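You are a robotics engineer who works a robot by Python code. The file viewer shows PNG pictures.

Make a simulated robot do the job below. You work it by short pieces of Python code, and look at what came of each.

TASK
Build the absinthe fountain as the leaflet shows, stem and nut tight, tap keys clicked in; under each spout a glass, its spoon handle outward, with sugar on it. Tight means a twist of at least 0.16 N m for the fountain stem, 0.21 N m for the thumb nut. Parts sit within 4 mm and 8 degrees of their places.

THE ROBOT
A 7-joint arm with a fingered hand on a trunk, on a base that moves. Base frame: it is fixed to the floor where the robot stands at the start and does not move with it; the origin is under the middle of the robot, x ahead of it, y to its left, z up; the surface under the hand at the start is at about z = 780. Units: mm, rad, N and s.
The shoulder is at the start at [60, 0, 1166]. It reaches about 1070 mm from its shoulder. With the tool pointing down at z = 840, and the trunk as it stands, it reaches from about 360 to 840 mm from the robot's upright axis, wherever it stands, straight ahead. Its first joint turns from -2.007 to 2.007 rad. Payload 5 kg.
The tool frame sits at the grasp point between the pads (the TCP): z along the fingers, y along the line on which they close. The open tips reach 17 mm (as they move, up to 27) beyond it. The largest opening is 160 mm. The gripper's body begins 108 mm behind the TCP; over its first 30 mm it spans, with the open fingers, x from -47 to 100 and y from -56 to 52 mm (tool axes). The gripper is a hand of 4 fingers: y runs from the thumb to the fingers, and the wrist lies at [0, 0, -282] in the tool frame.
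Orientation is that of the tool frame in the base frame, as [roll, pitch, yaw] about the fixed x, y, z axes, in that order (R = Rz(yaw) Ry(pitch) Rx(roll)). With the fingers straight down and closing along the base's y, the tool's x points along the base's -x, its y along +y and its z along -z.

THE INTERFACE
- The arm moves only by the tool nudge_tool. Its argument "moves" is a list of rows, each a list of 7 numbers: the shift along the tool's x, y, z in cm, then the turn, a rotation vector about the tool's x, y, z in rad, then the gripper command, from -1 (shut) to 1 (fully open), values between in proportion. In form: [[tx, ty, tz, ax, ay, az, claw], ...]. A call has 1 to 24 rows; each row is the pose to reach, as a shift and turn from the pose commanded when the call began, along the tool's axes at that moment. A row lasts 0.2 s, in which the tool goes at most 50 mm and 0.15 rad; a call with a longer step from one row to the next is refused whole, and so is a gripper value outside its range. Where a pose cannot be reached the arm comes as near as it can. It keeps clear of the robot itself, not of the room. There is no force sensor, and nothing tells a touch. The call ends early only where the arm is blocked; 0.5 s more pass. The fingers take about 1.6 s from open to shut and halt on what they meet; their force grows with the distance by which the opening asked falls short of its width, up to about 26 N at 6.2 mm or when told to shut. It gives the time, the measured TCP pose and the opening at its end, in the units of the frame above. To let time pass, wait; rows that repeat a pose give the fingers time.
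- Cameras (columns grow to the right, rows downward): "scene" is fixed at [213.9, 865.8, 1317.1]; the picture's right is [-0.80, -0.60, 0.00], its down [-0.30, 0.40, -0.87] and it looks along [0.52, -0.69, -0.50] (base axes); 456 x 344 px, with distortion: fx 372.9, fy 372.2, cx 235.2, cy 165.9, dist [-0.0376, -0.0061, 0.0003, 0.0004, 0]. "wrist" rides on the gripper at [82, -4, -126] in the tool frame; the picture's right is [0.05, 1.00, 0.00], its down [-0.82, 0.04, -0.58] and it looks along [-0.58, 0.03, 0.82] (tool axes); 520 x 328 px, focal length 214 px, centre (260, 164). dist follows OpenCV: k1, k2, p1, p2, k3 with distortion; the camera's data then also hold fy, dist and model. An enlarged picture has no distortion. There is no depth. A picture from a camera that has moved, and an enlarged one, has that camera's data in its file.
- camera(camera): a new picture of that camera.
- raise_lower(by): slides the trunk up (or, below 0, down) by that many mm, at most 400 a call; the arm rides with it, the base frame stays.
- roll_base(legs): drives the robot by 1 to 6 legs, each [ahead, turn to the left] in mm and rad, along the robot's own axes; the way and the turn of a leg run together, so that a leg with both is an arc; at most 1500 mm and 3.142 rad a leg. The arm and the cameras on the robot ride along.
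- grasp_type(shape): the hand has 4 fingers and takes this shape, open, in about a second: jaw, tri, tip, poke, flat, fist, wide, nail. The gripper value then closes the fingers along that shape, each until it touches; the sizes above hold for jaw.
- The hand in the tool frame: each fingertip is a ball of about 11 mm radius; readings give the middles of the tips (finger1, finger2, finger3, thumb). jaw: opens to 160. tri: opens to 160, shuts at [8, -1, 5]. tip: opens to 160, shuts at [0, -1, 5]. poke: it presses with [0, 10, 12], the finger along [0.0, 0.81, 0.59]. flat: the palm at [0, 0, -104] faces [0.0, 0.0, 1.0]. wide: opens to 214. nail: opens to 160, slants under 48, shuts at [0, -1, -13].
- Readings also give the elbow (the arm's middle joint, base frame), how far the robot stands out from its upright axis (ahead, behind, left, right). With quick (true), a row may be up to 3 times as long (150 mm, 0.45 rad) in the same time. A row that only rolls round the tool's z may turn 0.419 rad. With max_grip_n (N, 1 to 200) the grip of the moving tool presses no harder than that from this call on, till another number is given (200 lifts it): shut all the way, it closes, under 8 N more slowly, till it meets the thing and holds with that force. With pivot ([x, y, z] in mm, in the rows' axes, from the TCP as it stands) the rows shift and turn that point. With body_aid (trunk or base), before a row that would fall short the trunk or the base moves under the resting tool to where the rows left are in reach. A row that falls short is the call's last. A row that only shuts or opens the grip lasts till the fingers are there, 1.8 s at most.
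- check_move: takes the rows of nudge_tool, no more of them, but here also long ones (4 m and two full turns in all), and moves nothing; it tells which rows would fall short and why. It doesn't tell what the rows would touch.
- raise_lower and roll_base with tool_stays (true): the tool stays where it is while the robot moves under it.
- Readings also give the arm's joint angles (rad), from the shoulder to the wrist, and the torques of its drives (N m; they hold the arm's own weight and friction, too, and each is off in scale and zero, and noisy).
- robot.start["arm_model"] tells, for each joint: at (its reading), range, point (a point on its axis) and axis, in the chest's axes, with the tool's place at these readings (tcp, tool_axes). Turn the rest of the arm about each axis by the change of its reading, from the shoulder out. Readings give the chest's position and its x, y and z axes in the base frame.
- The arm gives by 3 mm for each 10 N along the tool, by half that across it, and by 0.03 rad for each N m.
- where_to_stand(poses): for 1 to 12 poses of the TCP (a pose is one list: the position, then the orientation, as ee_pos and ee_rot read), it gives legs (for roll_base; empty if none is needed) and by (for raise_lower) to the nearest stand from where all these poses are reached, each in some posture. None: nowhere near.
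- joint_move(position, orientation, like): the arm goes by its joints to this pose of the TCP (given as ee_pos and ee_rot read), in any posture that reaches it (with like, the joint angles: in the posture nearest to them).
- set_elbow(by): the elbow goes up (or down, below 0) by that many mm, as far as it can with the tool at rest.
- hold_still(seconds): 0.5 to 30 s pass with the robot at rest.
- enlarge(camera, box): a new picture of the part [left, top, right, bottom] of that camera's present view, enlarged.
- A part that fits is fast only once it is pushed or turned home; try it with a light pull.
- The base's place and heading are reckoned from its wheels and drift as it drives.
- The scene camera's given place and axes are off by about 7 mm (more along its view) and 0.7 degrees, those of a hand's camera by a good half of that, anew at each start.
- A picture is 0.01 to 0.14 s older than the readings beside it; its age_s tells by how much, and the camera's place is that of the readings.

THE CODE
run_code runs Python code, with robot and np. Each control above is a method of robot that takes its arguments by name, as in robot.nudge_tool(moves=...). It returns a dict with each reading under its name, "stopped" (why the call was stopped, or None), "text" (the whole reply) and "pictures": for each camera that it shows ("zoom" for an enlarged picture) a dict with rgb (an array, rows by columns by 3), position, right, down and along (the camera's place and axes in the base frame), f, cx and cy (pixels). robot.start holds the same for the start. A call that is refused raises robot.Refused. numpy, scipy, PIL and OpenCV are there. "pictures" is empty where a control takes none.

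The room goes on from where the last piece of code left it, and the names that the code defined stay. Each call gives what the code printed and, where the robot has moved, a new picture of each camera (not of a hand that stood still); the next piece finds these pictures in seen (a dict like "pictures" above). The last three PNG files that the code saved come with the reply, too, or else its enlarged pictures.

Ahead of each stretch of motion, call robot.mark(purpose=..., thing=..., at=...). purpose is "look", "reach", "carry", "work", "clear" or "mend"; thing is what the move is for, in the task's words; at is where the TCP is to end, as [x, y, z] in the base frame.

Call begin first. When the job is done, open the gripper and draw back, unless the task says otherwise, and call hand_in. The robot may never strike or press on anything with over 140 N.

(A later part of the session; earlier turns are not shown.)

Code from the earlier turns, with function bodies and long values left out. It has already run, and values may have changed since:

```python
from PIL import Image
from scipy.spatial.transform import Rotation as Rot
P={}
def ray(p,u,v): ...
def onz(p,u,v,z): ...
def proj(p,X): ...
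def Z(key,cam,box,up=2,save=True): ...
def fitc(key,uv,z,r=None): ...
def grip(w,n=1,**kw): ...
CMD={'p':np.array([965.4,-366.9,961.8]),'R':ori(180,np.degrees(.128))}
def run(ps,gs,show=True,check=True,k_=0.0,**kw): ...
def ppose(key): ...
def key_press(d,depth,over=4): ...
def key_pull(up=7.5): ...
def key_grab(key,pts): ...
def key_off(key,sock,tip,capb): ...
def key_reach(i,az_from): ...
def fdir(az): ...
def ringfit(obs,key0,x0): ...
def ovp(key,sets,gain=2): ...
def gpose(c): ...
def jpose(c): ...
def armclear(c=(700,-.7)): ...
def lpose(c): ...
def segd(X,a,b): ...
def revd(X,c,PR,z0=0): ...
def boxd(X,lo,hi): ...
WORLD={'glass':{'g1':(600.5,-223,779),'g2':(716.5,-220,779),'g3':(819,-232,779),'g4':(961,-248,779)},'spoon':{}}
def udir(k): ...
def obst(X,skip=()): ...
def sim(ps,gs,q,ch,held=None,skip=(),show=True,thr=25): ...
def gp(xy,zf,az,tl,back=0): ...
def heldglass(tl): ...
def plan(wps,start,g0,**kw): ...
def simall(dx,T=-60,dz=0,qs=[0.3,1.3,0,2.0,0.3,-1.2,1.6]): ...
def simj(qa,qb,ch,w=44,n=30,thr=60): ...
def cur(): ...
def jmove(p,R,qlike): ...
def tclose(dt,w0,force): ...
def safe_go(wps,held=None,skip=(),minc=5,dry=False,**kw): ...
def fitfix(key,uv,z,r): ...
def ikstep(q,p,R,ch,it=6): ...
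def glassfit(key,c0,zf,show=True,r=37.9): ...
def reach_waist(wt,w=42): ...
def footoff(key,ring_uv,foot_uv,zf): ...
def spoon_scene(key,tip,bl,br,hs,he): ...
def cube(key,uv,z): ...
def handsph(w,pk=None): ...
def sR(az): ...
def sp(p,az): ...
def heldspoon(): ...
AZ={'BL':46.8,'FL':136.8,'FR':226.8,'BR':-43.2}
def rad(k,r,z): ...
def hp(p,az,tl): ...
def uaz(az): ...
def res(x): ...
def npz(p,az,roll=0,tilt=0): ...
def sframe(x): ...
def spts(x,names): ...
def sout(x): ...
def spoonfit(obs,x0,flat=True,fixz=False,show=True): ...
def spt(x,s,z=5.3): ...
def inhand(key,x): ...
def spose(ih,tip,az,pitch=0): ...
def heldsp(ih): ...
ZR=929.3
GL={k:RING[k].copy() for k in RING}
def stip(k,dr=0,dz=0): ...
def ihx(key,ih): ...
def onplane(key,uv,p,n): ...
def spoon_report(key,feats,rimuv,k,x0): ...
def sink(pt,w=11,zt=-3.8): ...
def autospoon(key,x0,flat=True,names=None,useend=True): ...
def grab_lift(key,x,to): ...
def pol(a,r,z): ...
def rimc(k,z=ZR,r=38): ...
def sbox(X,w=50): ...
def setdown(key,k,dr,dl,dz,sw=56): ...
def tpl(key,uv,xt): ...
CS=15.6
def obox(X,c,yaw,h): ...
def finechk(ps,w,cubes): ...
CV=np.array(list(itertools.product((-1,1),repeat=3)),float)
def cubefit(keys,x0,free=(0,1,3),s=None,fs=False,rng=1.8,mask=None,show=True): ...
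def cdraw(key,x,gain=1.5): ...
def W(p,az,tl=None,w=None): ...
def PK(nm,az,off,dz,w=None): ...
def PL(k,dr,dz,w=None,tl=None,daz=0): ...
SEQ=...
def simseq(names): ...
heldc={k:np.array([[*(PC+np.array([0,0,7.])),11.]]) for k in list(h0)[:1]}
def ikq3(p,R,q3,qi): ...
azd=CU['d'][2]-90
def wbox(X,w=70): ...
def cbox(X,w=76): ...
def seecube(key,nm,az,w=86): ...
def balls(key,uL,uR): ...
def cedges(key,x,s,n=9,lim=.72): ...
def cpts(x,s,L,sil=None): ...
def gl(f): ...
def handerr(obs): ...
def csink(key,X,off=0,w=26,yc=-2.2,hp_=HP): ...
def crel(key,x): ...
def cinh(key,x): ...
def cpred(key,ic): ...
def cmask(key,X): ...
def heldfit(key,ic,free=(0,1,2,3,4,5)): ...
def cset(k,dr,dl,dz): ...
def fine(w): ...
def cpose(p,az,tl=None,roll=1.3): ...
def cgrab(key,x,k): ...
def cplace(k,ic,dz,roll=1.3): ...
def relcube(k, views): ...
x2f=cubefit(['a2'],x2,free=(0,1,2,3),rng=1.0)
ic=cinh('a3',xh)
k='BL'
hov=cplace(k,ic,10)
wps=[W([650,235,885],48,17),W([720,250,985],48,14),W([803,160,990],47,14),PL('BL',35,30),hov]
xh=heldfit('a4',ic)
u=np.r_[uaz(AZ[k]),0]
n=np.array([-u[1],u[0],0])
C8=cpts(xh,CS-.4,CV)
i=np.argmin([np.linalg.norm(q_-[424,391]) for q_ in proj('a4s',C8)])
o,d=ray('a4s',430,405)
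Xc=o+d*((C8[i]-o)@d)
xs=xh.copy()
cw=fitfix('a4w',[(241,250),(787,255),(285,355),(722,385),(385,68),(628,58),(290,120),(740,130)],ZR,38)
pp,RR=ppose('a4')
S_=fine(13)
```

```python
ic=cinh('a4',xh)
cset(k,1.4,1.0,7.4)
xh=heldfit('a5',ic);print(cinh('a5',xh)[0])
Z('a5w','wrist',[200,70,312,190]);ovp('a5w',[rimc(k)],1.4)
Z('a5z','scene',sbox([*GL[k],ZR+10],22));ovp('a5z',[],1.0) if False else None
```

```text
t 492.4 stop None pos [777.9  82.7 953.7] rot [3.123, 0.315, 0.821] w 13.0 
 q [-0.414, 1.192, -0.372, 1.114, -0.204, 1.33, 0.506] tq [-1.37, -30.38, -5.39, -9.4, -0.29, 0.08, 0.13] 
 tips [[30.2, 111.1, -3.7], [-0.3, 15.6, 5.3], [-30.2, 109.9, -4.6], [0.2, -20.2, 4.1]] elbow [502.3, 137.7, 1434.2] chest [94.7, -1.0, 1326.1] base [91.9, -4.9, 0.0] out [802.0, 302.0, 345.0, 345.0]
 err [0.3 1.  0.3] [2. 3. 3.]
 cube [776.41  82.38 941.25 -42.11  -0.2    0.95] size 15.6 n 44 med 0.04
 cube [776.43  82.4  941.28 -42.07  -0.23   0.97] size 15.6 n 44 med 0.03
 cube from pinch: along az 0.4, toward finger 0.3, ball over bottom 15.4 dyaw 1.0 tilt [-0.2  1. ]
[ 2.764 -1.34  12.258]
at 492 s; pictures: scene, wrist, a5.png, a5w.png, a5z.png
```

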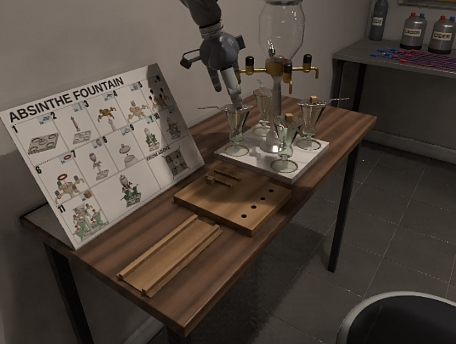

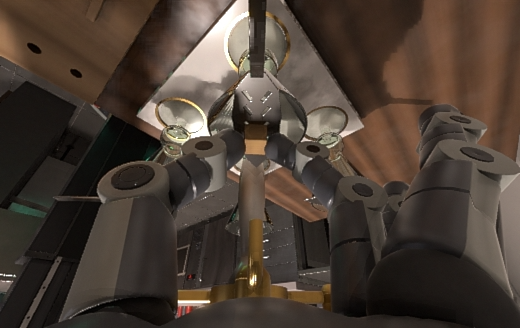

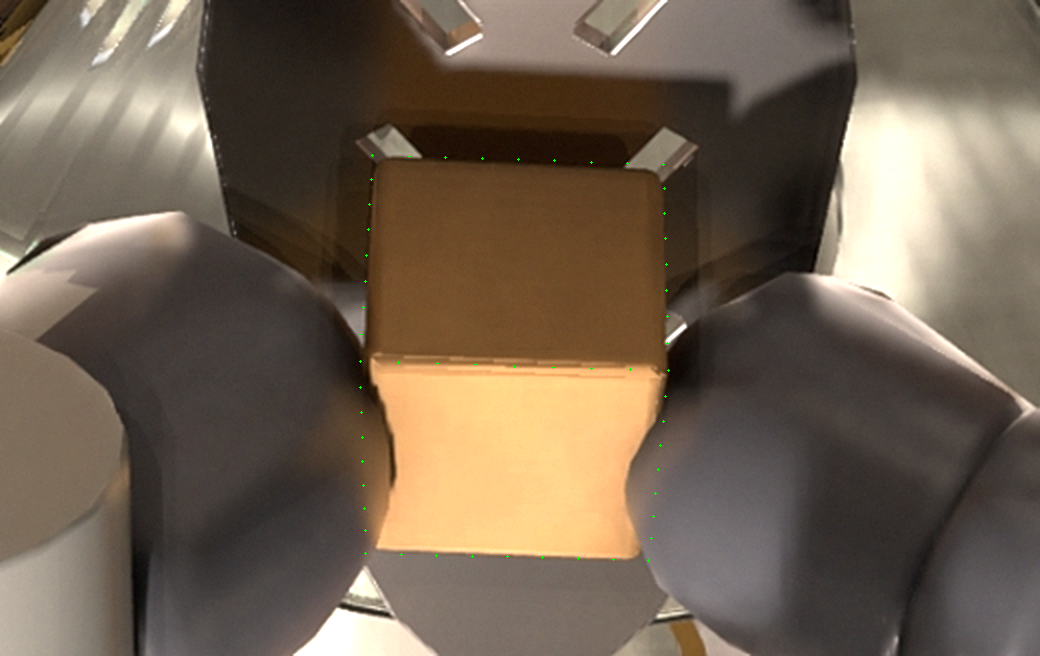

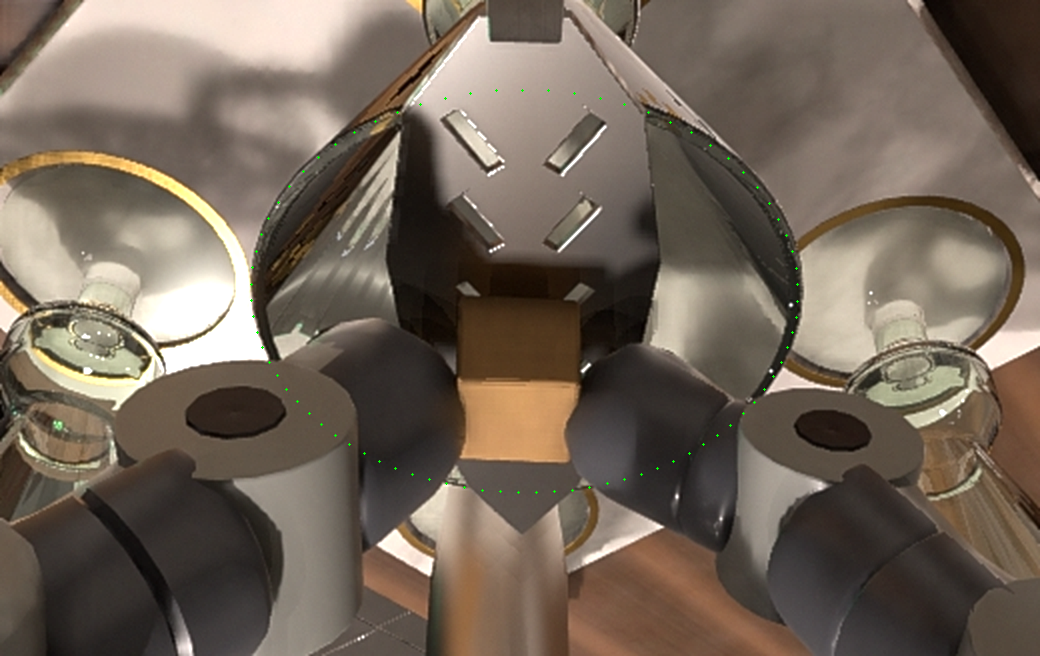

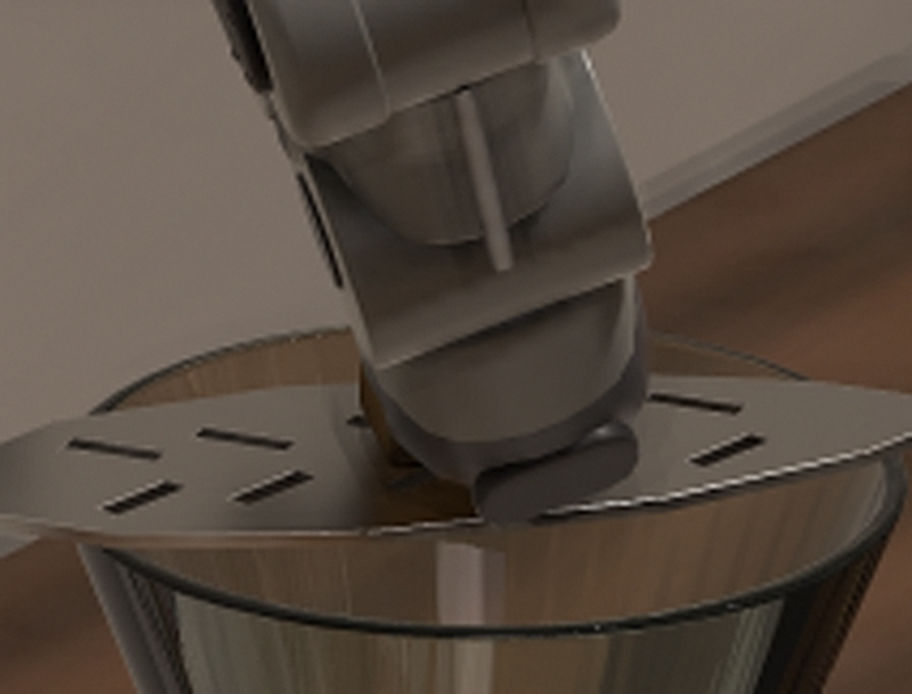

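```python
C8=cpts(xh,CS-.4,CV)
o,d=ray('a5z',392,464);Xc=o+d*((C8[i]-o)@d);xs=xh.copy();xs[:3]+=Xc-C8[i]
X=relcube(k,[('a5w',xh,{'l2':(476,223),'r2':(573,223),'l1':(473,141),'r1':(575,141)}),('a5z',xs,{'l2':(244,438),'r2':(273,487),'l1':(114,449),'r1':(142,497)})])
Image.fromarray(np.clip(P['a5z']['rgb']*2.6,0,255).astype(np.uint8)).crop((300,340,700,560)).resize((1000,550),Image.LANCZOS).save('a5c.png')
```

```text
a5w leaf centre [774.6  80.9 930.9] cube [ 2.4 -0.3 10.4]
a5z leaf centre [775.1  79.3 930.9] cube [ 2.1  1.4 10.2]
radial 1.7 lateral -0.3 gap 2.0
at 492 s; pictures: a5c.png
```

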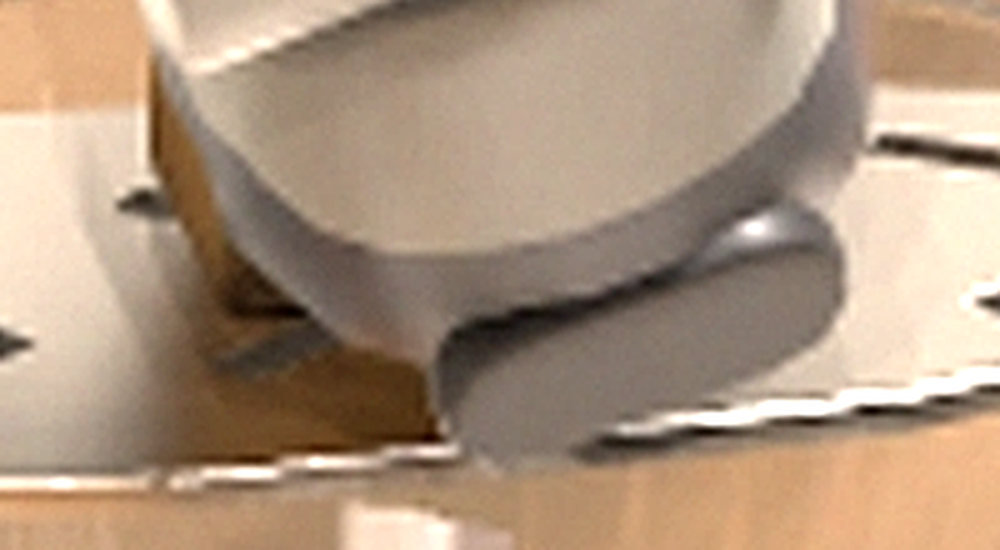

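```python
p1=CMD['p']+[0,0,-2.1]-0.8*u;R=CMD['R']
robot.mark(purpose='carry',thing='sugar cube',at=p1.tolist())
run([(p1,R)]*2,[-1,-1],show=False)
robot.mark(purpose='clear',thing='sugar cube',at=p1.tolist())
grip(27,n=2)
Z('a8','wrist',[200,70,312,190]);Z('a8z','scene',sbox([*GL[k],ZR+10],22))
x8=cubefit(['a8'],[*GL[k],ZR+1.6+7.6,AZ[k],0,0],rng=3);x8=cubefit(['a8'],x8,rng=1);cdraw('a8',x8)
WORLD['spoon']['cBL']=(np.r_[GL['BL'],936],np.r_[GL['BL'],942])
p0=CMD['p'].copy()
SEQ['BL>d']=([(p0+[3,3,14],CMD['R'],30),PL('BL',52,42,30,12),W([785,275,992],15,6,27),W([730,318,950],-68,10,26),W([720,290,870],azd,17,26),PK('d',azd,-2.5,18,26),PK('d',azd,-2.5,0,26)],0)
SEQ['d>BR']=([PK('d',azd,-2.5,20),W([722,298,880],-80,14),W([775,300,990],-25,8),W(pol(45,232,1005),12,3),W(pol(0,195,1005),-5,0),W(pol(-38,178,992),-38,5),PL('BR',0,12),PL('BR',0,2)],1)
simseq(['BL>d','d>BR','out'])
```

```text
t 494.5 stop None pos [776.6  81.7 952. ] rot [3.121, 0.315, 0.821] w 29.2 
 q [-0.414, 1.192, -0.372, 1.121, -0.202, 1.319, 0.511] tq [0.53, -30.58, -4.6, -8.8, -0.38, 0.03, 0.15] 
 tips [[29.7, 121.8, -12.0], [-0.4, 26.0, 6.1], [-29.8, 124.2, -12.6], [-0.7, -25.9, 3.7]] elbow [503.5, 136.9, 1433.1] chest [94.5, -1.0, 1326.1] base [91.9, -4.9, 0.0] out [812.0, 302.0, 345.0, 345.0]
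 cube [774.81  77.49 938.5   43.01   0.     0.  ] size 15.6 n 48 med 0.37
 cube [774.84  77.55 938.5   42.98   0.     0.  ] size 15.6 n 38 med 0.19
-- BL>d
rows 23 ikerr 0.0 limit margin [1.19 1.39 1.99 0.99 1.88 1.5  0.64] min|j6| 0.92 maxdq 0.15 
  qend [-0.61  1.31 -0.45  1.39  0.98  0.92  2.28] elbow [ 479.  203. 1390.] 
  near {'spcBL/hand': (12, 0), 'BL/hand': (13, 0), 'spBL/hand': (18, 0)}
-- d>BR
rows 26 ikerr 0.0 limit margin [1.24 1.41 2.01 0.82 1.89 1.33 0.67] min|j6| 0.93 maxdq 0.14 
  qend [-0.06  1.25 -0.51  1.05  0.22  1.52  1.37] elbow [ 533.    4. 1414.] 
  near {'spBR/held': (-8, 25), 'BR/held': (0, 25), 'BR/hand': (4, 25), 'tapBL/hand': (5, 12), 'spBR/hand': (11, 25), 'BL/hand': (15, 0)}
-- out
rows 5 ikerr 0.0 limit margin [1.84 1.46 1.96 1.01 2.63 1.31 1.53] min|j6| 1.36 maxdq 0.08 
  qend [-0.11  1.19 -0.61  1.05  0.23  1.36  1.47] elbow [ 526.   19. 1439.] 
  near {'BR/hand': (11, 0), 'spBR/hand': (16, 0)}
at 495 s; pictures: scene, wrist, a8z.png, a8.png
```

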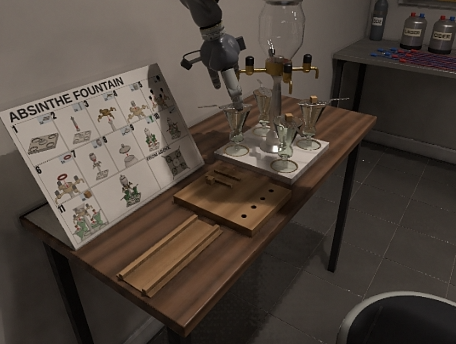

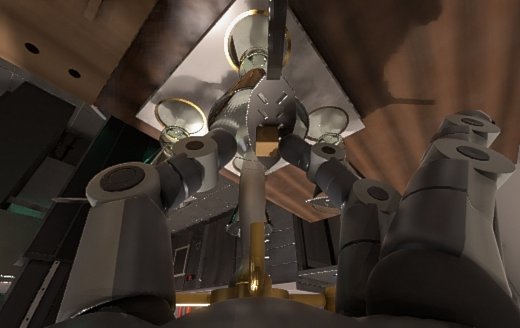

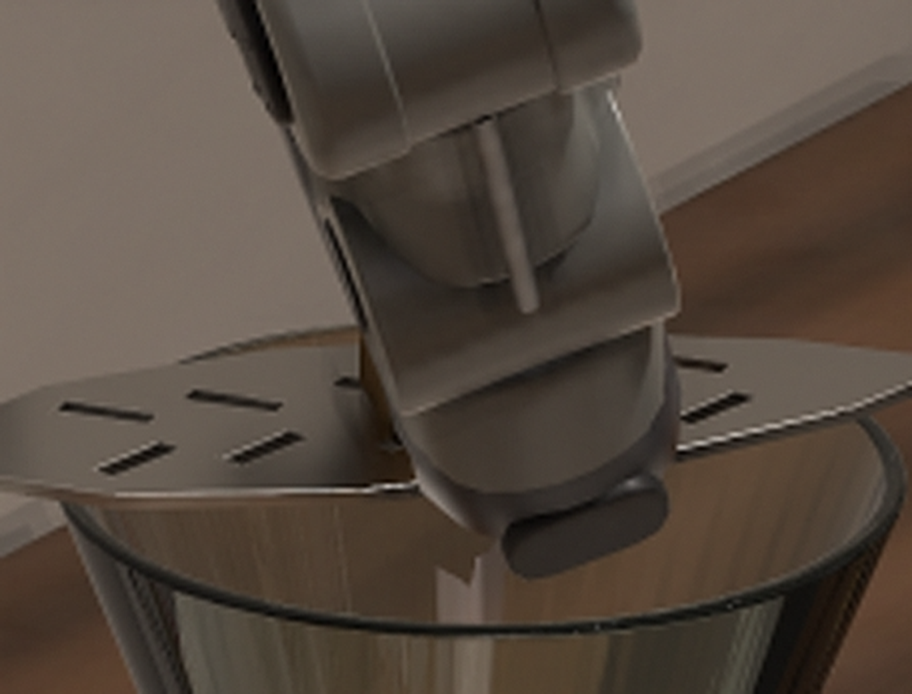

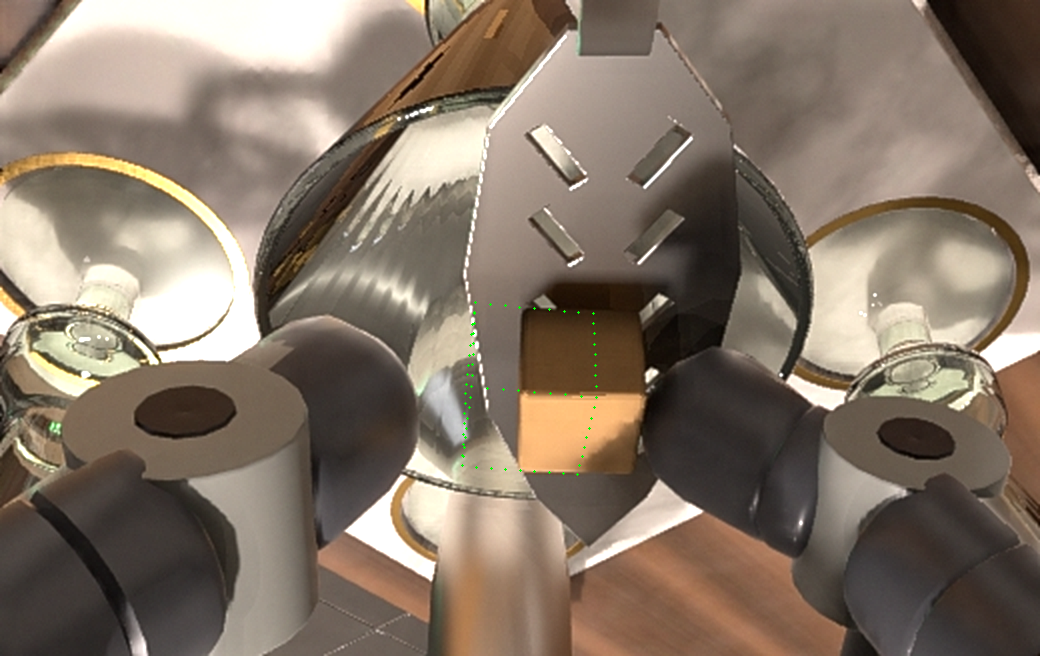

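```python
Z('m1','wrist',[190,0,340,190]);Z('m1s','scene',sbox([*GL[k],ZR+5],90))
feats={'tip':(588,545),'l1':(557,156),'r1':(659,155),'l2':(556,235),'r2':(654,236)}
xsp=spoonfit({'a8':feats},[*stip('BL'),np.radians(AZ[k]),0,0],flat=True)
rp=[(255,290),(811,300),(300,170),(400,106),(480,88),(737,146),(790,375),(420,478),(520,499)]
cw=fitfix('a8',rp,xsp[2]-1.6,38);print('rim',cw)
def sprep(xsp,cw,k):
    u=np.r_[uaz(AZ[k]),0];n=np.array([-u[1],u[0],0])
    for s_ in(0,47.75,77,154.7): d=spt(xsp,s_,0)-cw[:3]-(s_-47.75)*u;print(' s',s_,'radial %.1f lateral %.1f'%(d@u,d@n))
    print(' az error %.1f'%((np.degrees(xsp[3])-AZ[k]+180)%360-180))
sprep(xsp,cw,k)
x8=cubefit(['a8'],[*(onz('a8',582,394,xsp[2]+15.2)-8*u)[:2],xsp[2]+7.6,AZ[k],0,0],rng=1.5);print('cube',(x8[:3]-cw[:3])@np.c_[u,n]);crel('a8',x8);cdraw('a8',x8)
```

```text
tip [751.9  34.2 930.6] az,pitch,roll [50.4  0.   0. ] rms 1.1 max 3.0
rim [777.29   79.145 928.978  38.   ]
 s 0 radial -2.4 lateral -12.2
 s 47.75 radial -2.5 lateral -9.3
 s 77 radial -2.6 lateral -7.4
 s 154.7 radial -2.7 lateral -2.6
 az error 3.6
 cube [779.59  72.5  938.18  48.91   0.     0.  ] size 15.6 n 60 med 0.19
cube [-3.274 -6.228]
 cube from pinch: along az -2.8, toward finger 8.7, ball over bottom 16.4 dyaw 2.0 tilt [0. 0.]
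at 495 s; pictures: m1.png, m1s.png, a8.png
```

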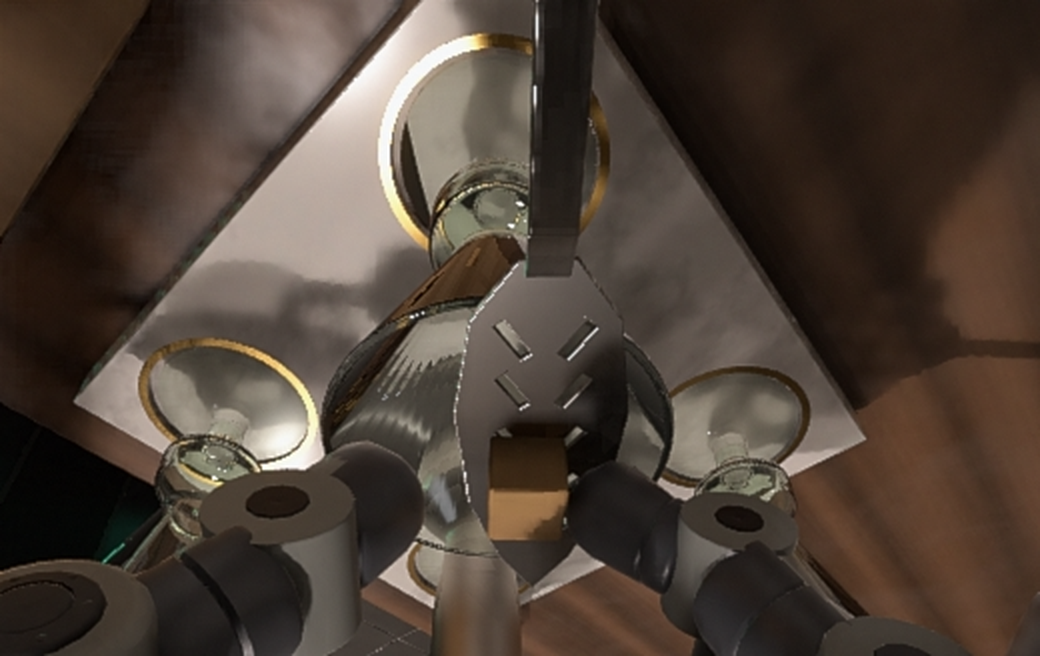

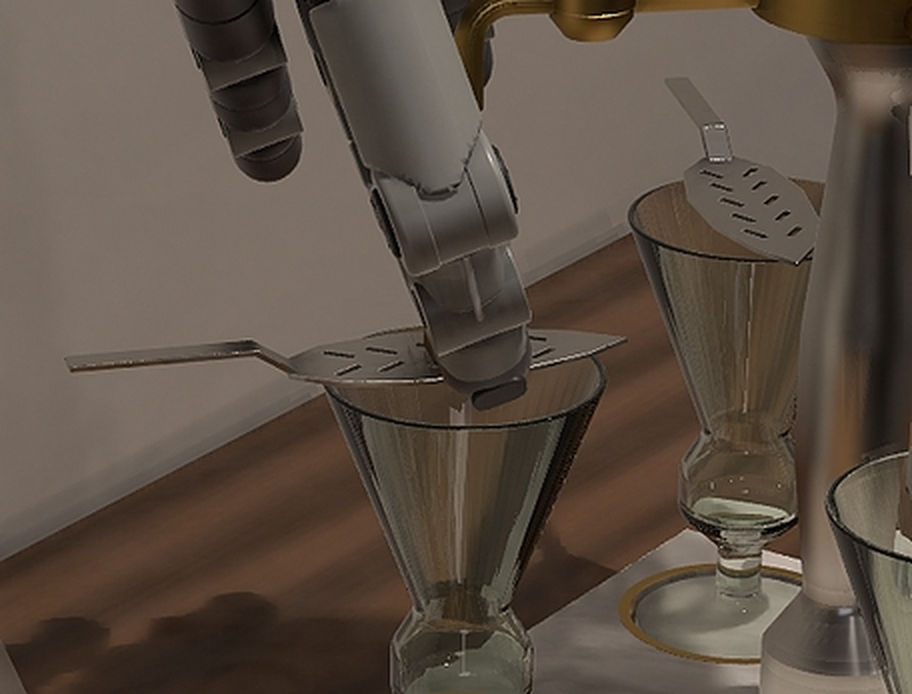

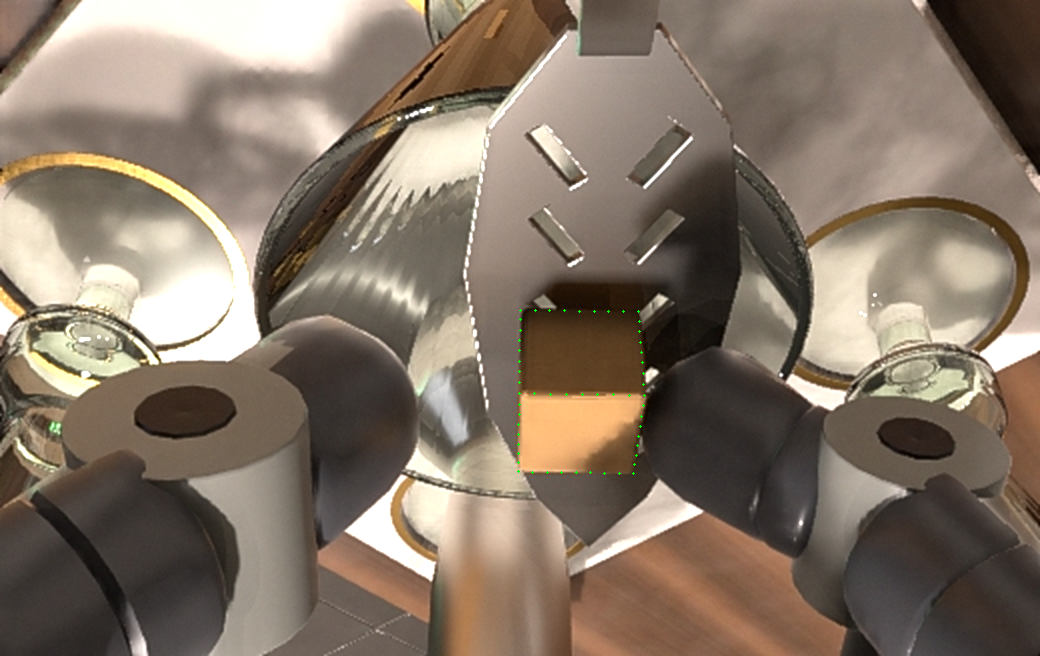

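```python
robot.mark(purpose='mend',thing='spoon',at=CMD['p'].tolist())
grip(0,max_grip_n=4)
Z('m2','wrist',[200,70,312,190]);Z('m2z','scene',sbox([*GL[k],ZR+10],22));Z('m2s','scene',sbox([*GL[k],ZR+5],90));
```

```text
t 496.0 stop None pos [776.7  81.6 952. ] rot [3.121, 0.315, 0.821] w 12.7 
 q [-0.414, 1.192, -0.372, 1.121, -0.202, 1.321, 0.51] tq [-0.8, -30.46, -4.7, -8.36, -0.24, 0.31, 0.02] 
 tips [[30.0, 111.8, -5.5], [0.5, 18.3, 6.5], [-30.2, 112.5, -4.7], [0.0, -18.1, 4.1]] elbow [501.9, 135.1, 1435.5] chest [94.5, -1.0, 1326.1] base [91.9, -4.9, 0.0] out [802.0, 302.0, 345.0, 345.0]
at 496 s; pictures: scene, wrist, m2.png, m2z.png, m2s.png
```

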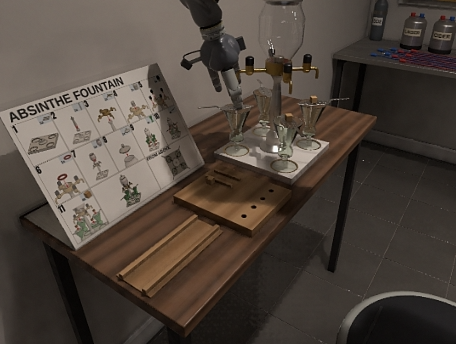

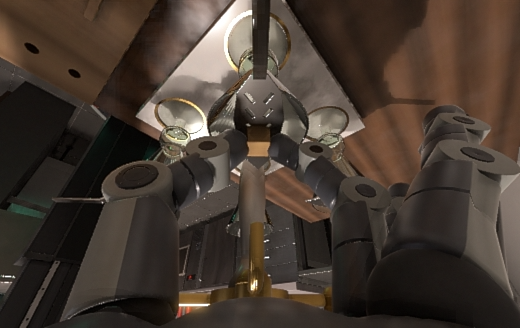

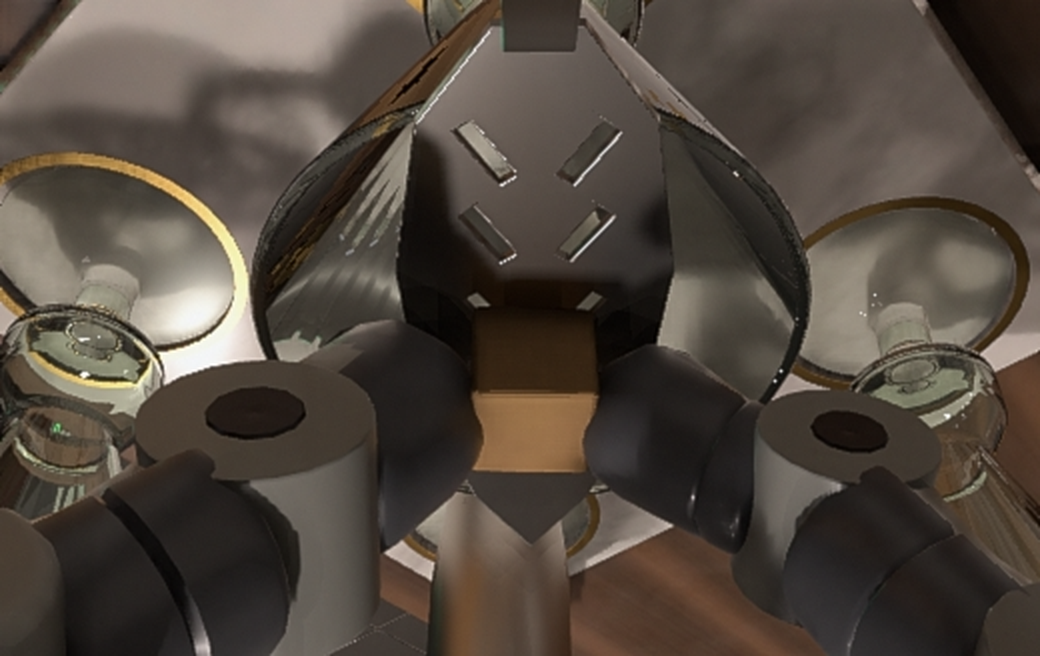

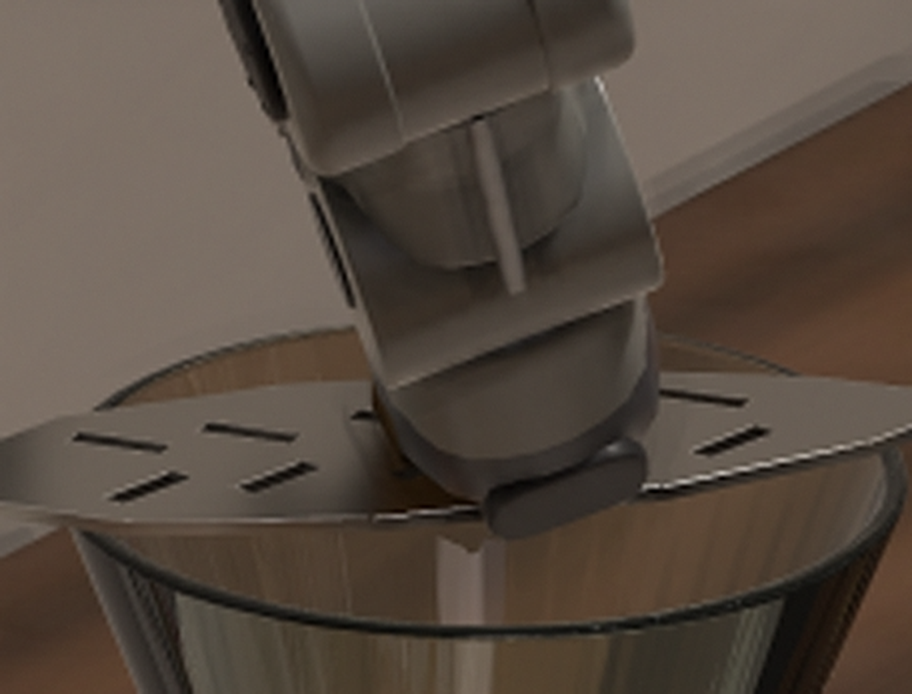

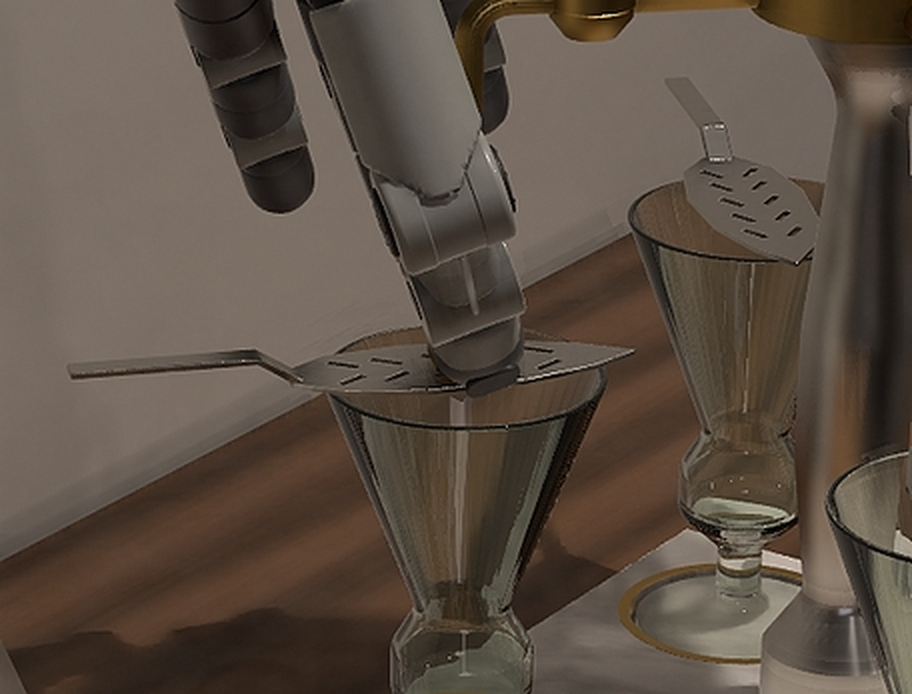

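```python
feats={'tip':(531,543),'l1':(485,152),'r1':(590,151),'l2':(487,232),'r2':(585,232)}
xsp=spoonfit({'m2':feats},[*stip('BL'),np.radians(AZ[k]),0,0],flat=True)
rp=[(251,290),(811,295),(300,171),(400,108),(413,108),(662,110),(740,148),(785,385),(272,358),(465,491),(600,490)]
cw=fitfix('m2',rp,xsp[2]-1.6,38);print('rim',cw);sprep(xsp,cw,k)
xh=heldfit('m3',ic);print('cube',(xh[:3]-cw[:3])@np.c_[u,n,[0,0,1]])
cs=fitfix('m2s',[(328,385),(606,375),(480,428),(400,423),(560,415),(350,345),(420,326)],ZR,38);print(cs)
print('scene tip',(onplane('m2s',(635,350),cs[:3],n)-cs[:3])@np.c_[u,[0,0,1]],'base',(onplane('m2s',(298,380),cs[:3],n)-cs[:3])@np.c_[u,[0,0,1]])
```

```text
tip [744.7  40.7 930.4] az,pitch,roll [49.4  0.   0. ] rms 0.7 max 1.6
rim [777.01   78.676 928.805  38.   ]
 s 0 radial -2.1 lateral -2.4
 s 47.75 radial -2.1 lateral -0.2
 s 77 radial -2.1 lateral 1.1
 s 154.7 radial -2.2 lateral 4.5
 az error 2.6
 cube [777.13  78.56 940.69 -35.86  -4.15   0.9 ] size 15.6 n 44 med 0.05
 cube [777.07  78.91 940.86 -41.64   1.31   0.91] size 15.6 n 41 med 0.04
 cube from pinch: along az 0.2, toward finger 2.3, ball over bottom 13.7 dyaw 1.4 tilt [1.3 0.9]
cube [ 0.209  0.118 12.06 ]
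[774.22   80.097 929.3    38.   ]
scene tip [-46.813   3.819] base [45.634  1.431]
at 496 s; pictures: m3.png
```

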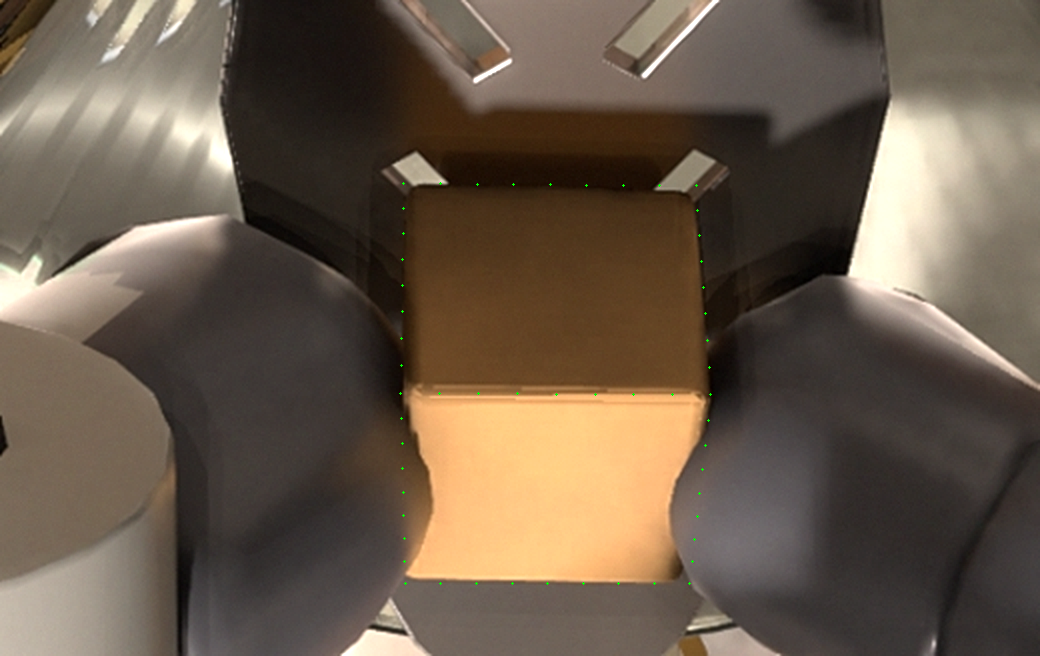

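```python
ic=cinh('m3',xh)
p1=CMD['p']+[0,0,2.4]+1.0*u;R=CMD['R']
robot.mark(purpose='mend',thing='sugar cube',at=p1.tolist())
run([(p1,R)]*2,[-1,-1],max_grip_n=3)
xh=heldfit('m4',ic);Z('m4w','wrist',[200,70,312,190]);Z('m4z','scene',sbox([*GL[k],ZR+10],22))
Image.fromarray(np.clip(P['m4z']['rgb']*1.8,0,255).astype(np.uint8)).save('m4z.png')
```

```text
t 496.9 stop None pos [777.6  83.2 954.1] rot [3.123, 0.315, 0.821] w 11.1 
 q [-0.414, 1.192, -0.372, 1.115, -0.204, 1.328, 0.508] tq [-1.04, -31.67, -5.13, -8.97, -0.45, 0.26, 0.19] 
 tips [[29.9, 110.3, -3.5], [0.4, 18.3, 7.2], [-30.1, 110.6, -2.4], [0.0, -18.1, 4.1]] elbow [501.9, 135.1, 1435.5] chest [94.8, -1.0, 1326.1] base [91.9, -4.9, 0.0] out [801.0, 302.0, 345.0, 345.0]
 err [-0.1  1.4  0.4] [2. 3. 3.]
 cube [778.03  80.28 941.84 -41.1    3.03   0.98] size 15.6 n 47 med 0.07
 cube [778.31  80.56 942.18 -40.45   1.99   1.17] size 15.6 n 45 med 0.06
 cube from pinch: along az 0.2, toward finger 2.3, ball over bottom 14.1 dyaw 2.4 tilt [2.  1.2]
at 497 s; pictures: scene, wrist, m4.png, m4w.png, m4z.png
```

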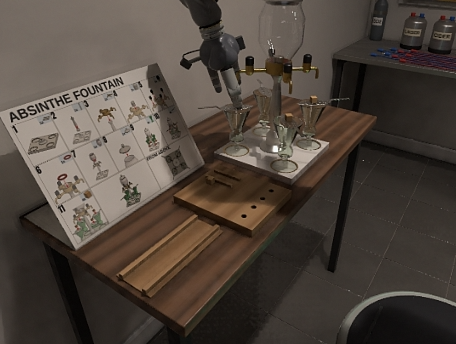

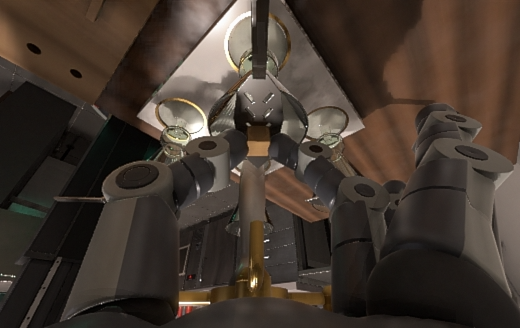

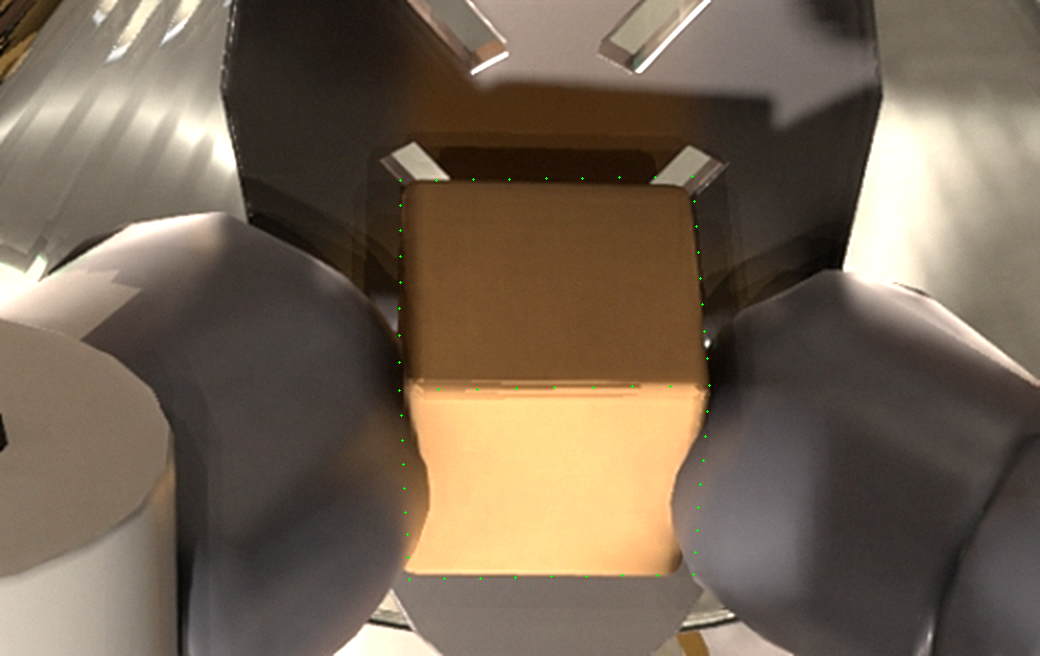

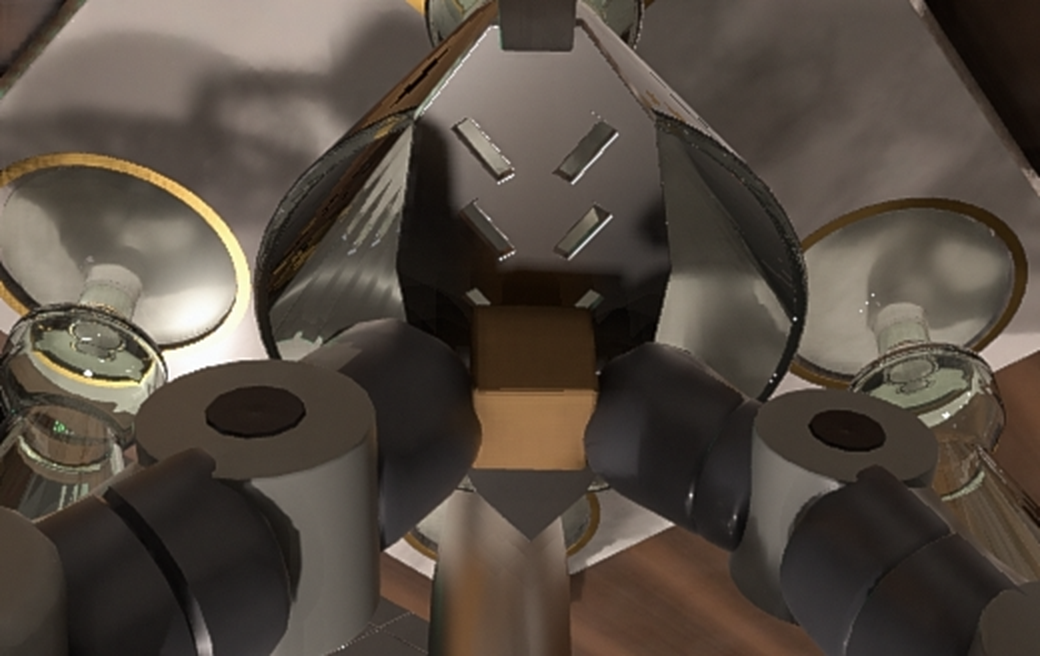

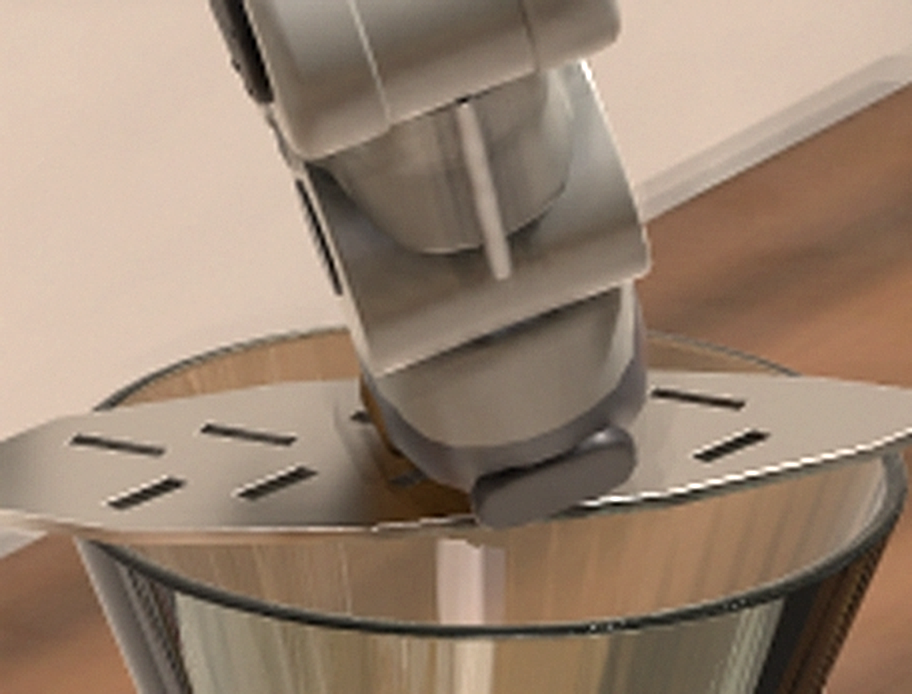

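```python
ic=cinh('m4',xh);p0=CMD['p'].copy();R0=CMD['R'];cc=p0+R0@ic[0]
Rr=Rot.from_rotvec(u*np.radians(3.2)).as_matrix()
if (Rr@(-n))[2]<0: Rr=Rr.T
R1=Rr@R0;p1=cc+[0,0,0.3]-R1@ic[0]
Rh=Rot.from_rotvec(Rot.from_matrix(Rr).as_rotvec()*.6).as_matrix()@R0
robot.mark(purpose='mend',thing='sugar cube',at=p1.tolist())
run([(cc+[0,0,.2]-Rh@ic[0],Rh),(p1,R1),(p1,R1)],[-1]*3,show=False)
robot.mark(purpose='clear',thing='sugar cube',at=p1.tolist())
grip(23,n=2)
Z('a9','wrist',[200,70,312,190]);Z('a9z','scene',sbox([*GL[k],ZR+10],22))
x8=cubefit(['a9'],[*GL[k],ZR+1.6+7.6,AZ[k],0,0],rng=3);x8=cubefit(['a9'],x8,rng=1);cdraw('a9',x8)
```

```text
t 499.4 stop None pos [777.8  83.5 954.1] rot [3.064, 0.316, 0.801] w 21.6 
 q [-0.452, 1.178, -0.394, 1.157, -0.202, 1.265, 0.569] tq [-0.18, -31.23, -4.6, -9.64, -0.49, 0.15, 0.19] 
 tips [[30.5, 121.5, -12.8], [0.3, 23.5, 6.8], [-30.6, 124.9, -15.4], [-0.5, -24.0, 4.7]] elbow [496.5, 147.9, 1441.4] chest [94.7, -1.0, 1326.1] base [91.9, -4.9, 0.0] out [814.0, 302.0, 345.0, 345.0]
 cube [776.85  78.42 938.5   47.62   0.     0.  ] size 15.6 n 61 med 0.12
 cube [776.85  78.42 938.5   47.47   0.     0.  ] size 15.6 n 61 med 0.11
at 499 s; pictures: scene, wrist, a9z.png, a9.png
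```

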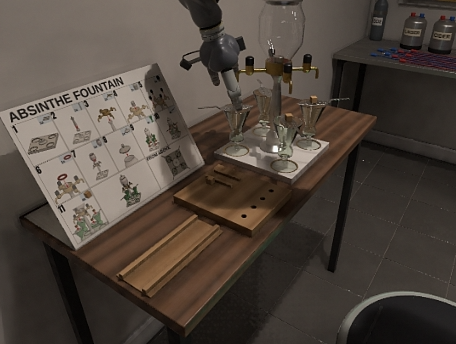

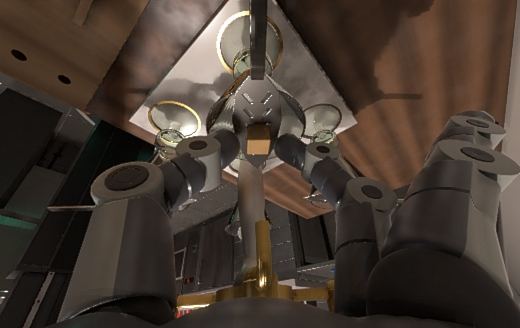

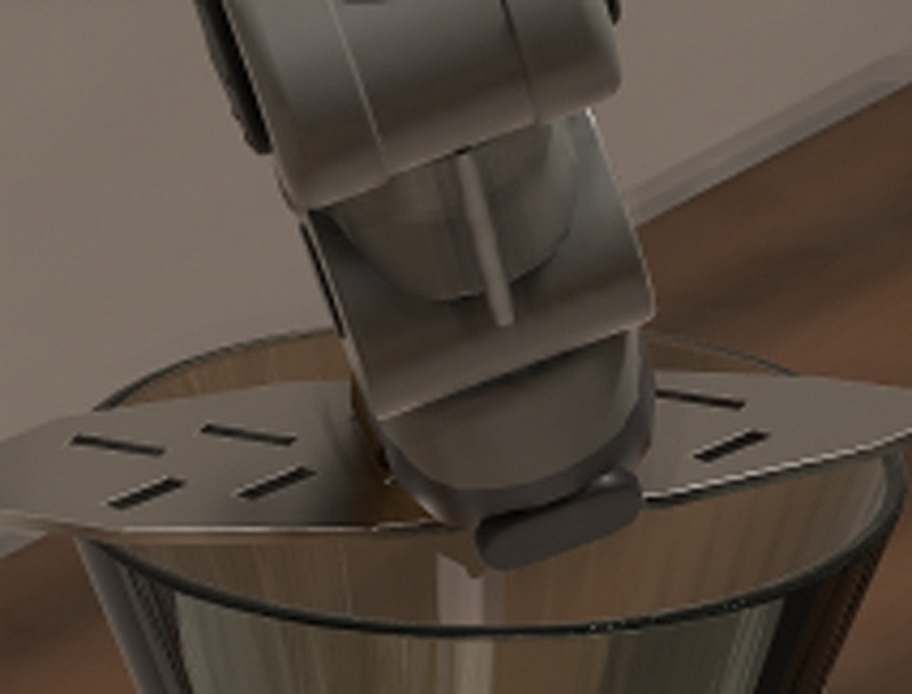

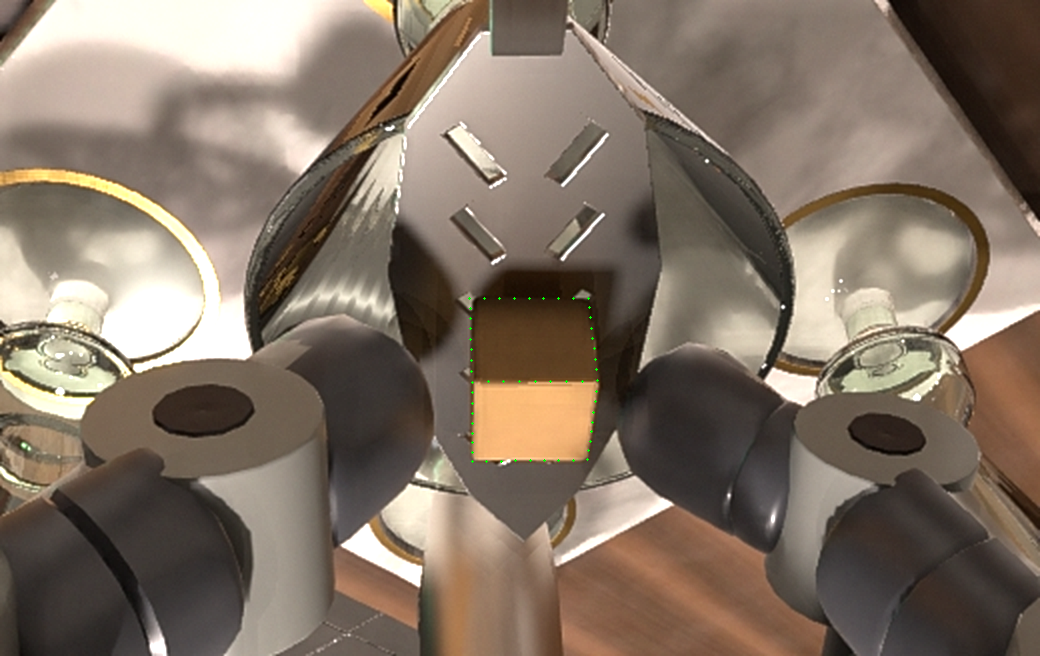

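```python
feats={'tip':(525,539),'l1':(475,154),'r1':(577,152),'l2':(478,234),'r2':(575,231)}
xsp=spoonfit({'a9':feats},[*stip('BL'),np.radians(AZ[k]),0,0],flat=True)
rp=[(245,300),(796,280),(300,178),(403,117),(645,111),(730,146),(768,372),(412,482),(465,493),(610,484)]
cw=fitfix('a9',rp,xsp[2]-1.6,38);print('rim',cw);sprep(xsp,cw,k)
x8=cubefit(['a9'],[*x8[:2],xsp[2]+7.6,x8[3],0,0],rng=1);print('cube vs rim',(x8[:3]-cw[:3])@np.c_[u,n],'vs leaf centre',(x8[:3]-spt(xsp,47.75,0))@np.c_[u,n])
p0=CMD['p'].copy()
SEQ['BL>d']=([(p0+[3,3,18],CMD['R'],23),PL('BL',52,42,27,12),W([785,275,992],15,6,27),W([730,318,950],-68,10,26),W([720,290,870],azd,17,26),PK('d',azd,-2.5,18,26),PK('d',azd,-2.5,0,26)],0)
SEQ['d>BR']=([PK('d',azd,-2.5,20),W([722,298,880],-80,14),W([780,305,990],-20,8),W(pol(45,245,1005),18,3),W(pol(0,197,1005),-3,0),W(pol(-38,178,992),-38,5),PL('BR',0,12),PL('BR',0,2)],1)
simseq(['BL>d','d>BR'])
```

```text
tip [744.7  41.  930.3] az,pitch,roll [49.5  0.   0. ] rms 0.8 max 1.8
rim [776.607  78.472 928.661  38.   ]
 s 0 radial -1.4 lateral -2.4
 s 47.75 radial -1.5 lateral -0.2
 s 77 radial -1.5 lateral 1.2
 s 154.7 radial -1.6 lateral 4.9
 az error 2.7
 cube [776.41  77.85 937.86  47.55   0.     0.  ] size 15.6 n 62 med 0.17
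cube vs rim [-0.592 -0.285] vs leaf centre [ 0.872 -0.094]
-- BL>d
rows 23 ikerr 0.0 limit margin [1.19 1.39 1.99 0.99 1.88 1.5  0.64] min|j6| 0.92 maxdq 0.15 
  qend [-0.61  1.31 -0.46  1.39  0.98  0.92  2.28] elbow [ 479.  203. 1390.] 
  near {'spcBL/hand': (11, 0), 'BL/hand': (14, 0), 'spBL/hand': (17, 0), 'tapBL/hand': (21, 0)}
-- d>BR
rows 27 ikerr 0.0 limit margin [1.25 1.41 2.   0.75 1.89 1.34 0.67] min|j6| 0.93 maxdq 0.15 
  qend [-0.07  1.25 -0.51  1.05  0.22  1.52  1.37] elbow [ 533.    4. 1415.] 
  near {'spBR/held': (-8, 26), 'BR/held': (0, 26), 'BR/hand': (4, 26), 'spBR/hand': (11, 26), 'BL/hand': (15, 0), 'tapBL/hand': (21, 13)}
at 499 s; pictures: none, as the robot has not moved
```

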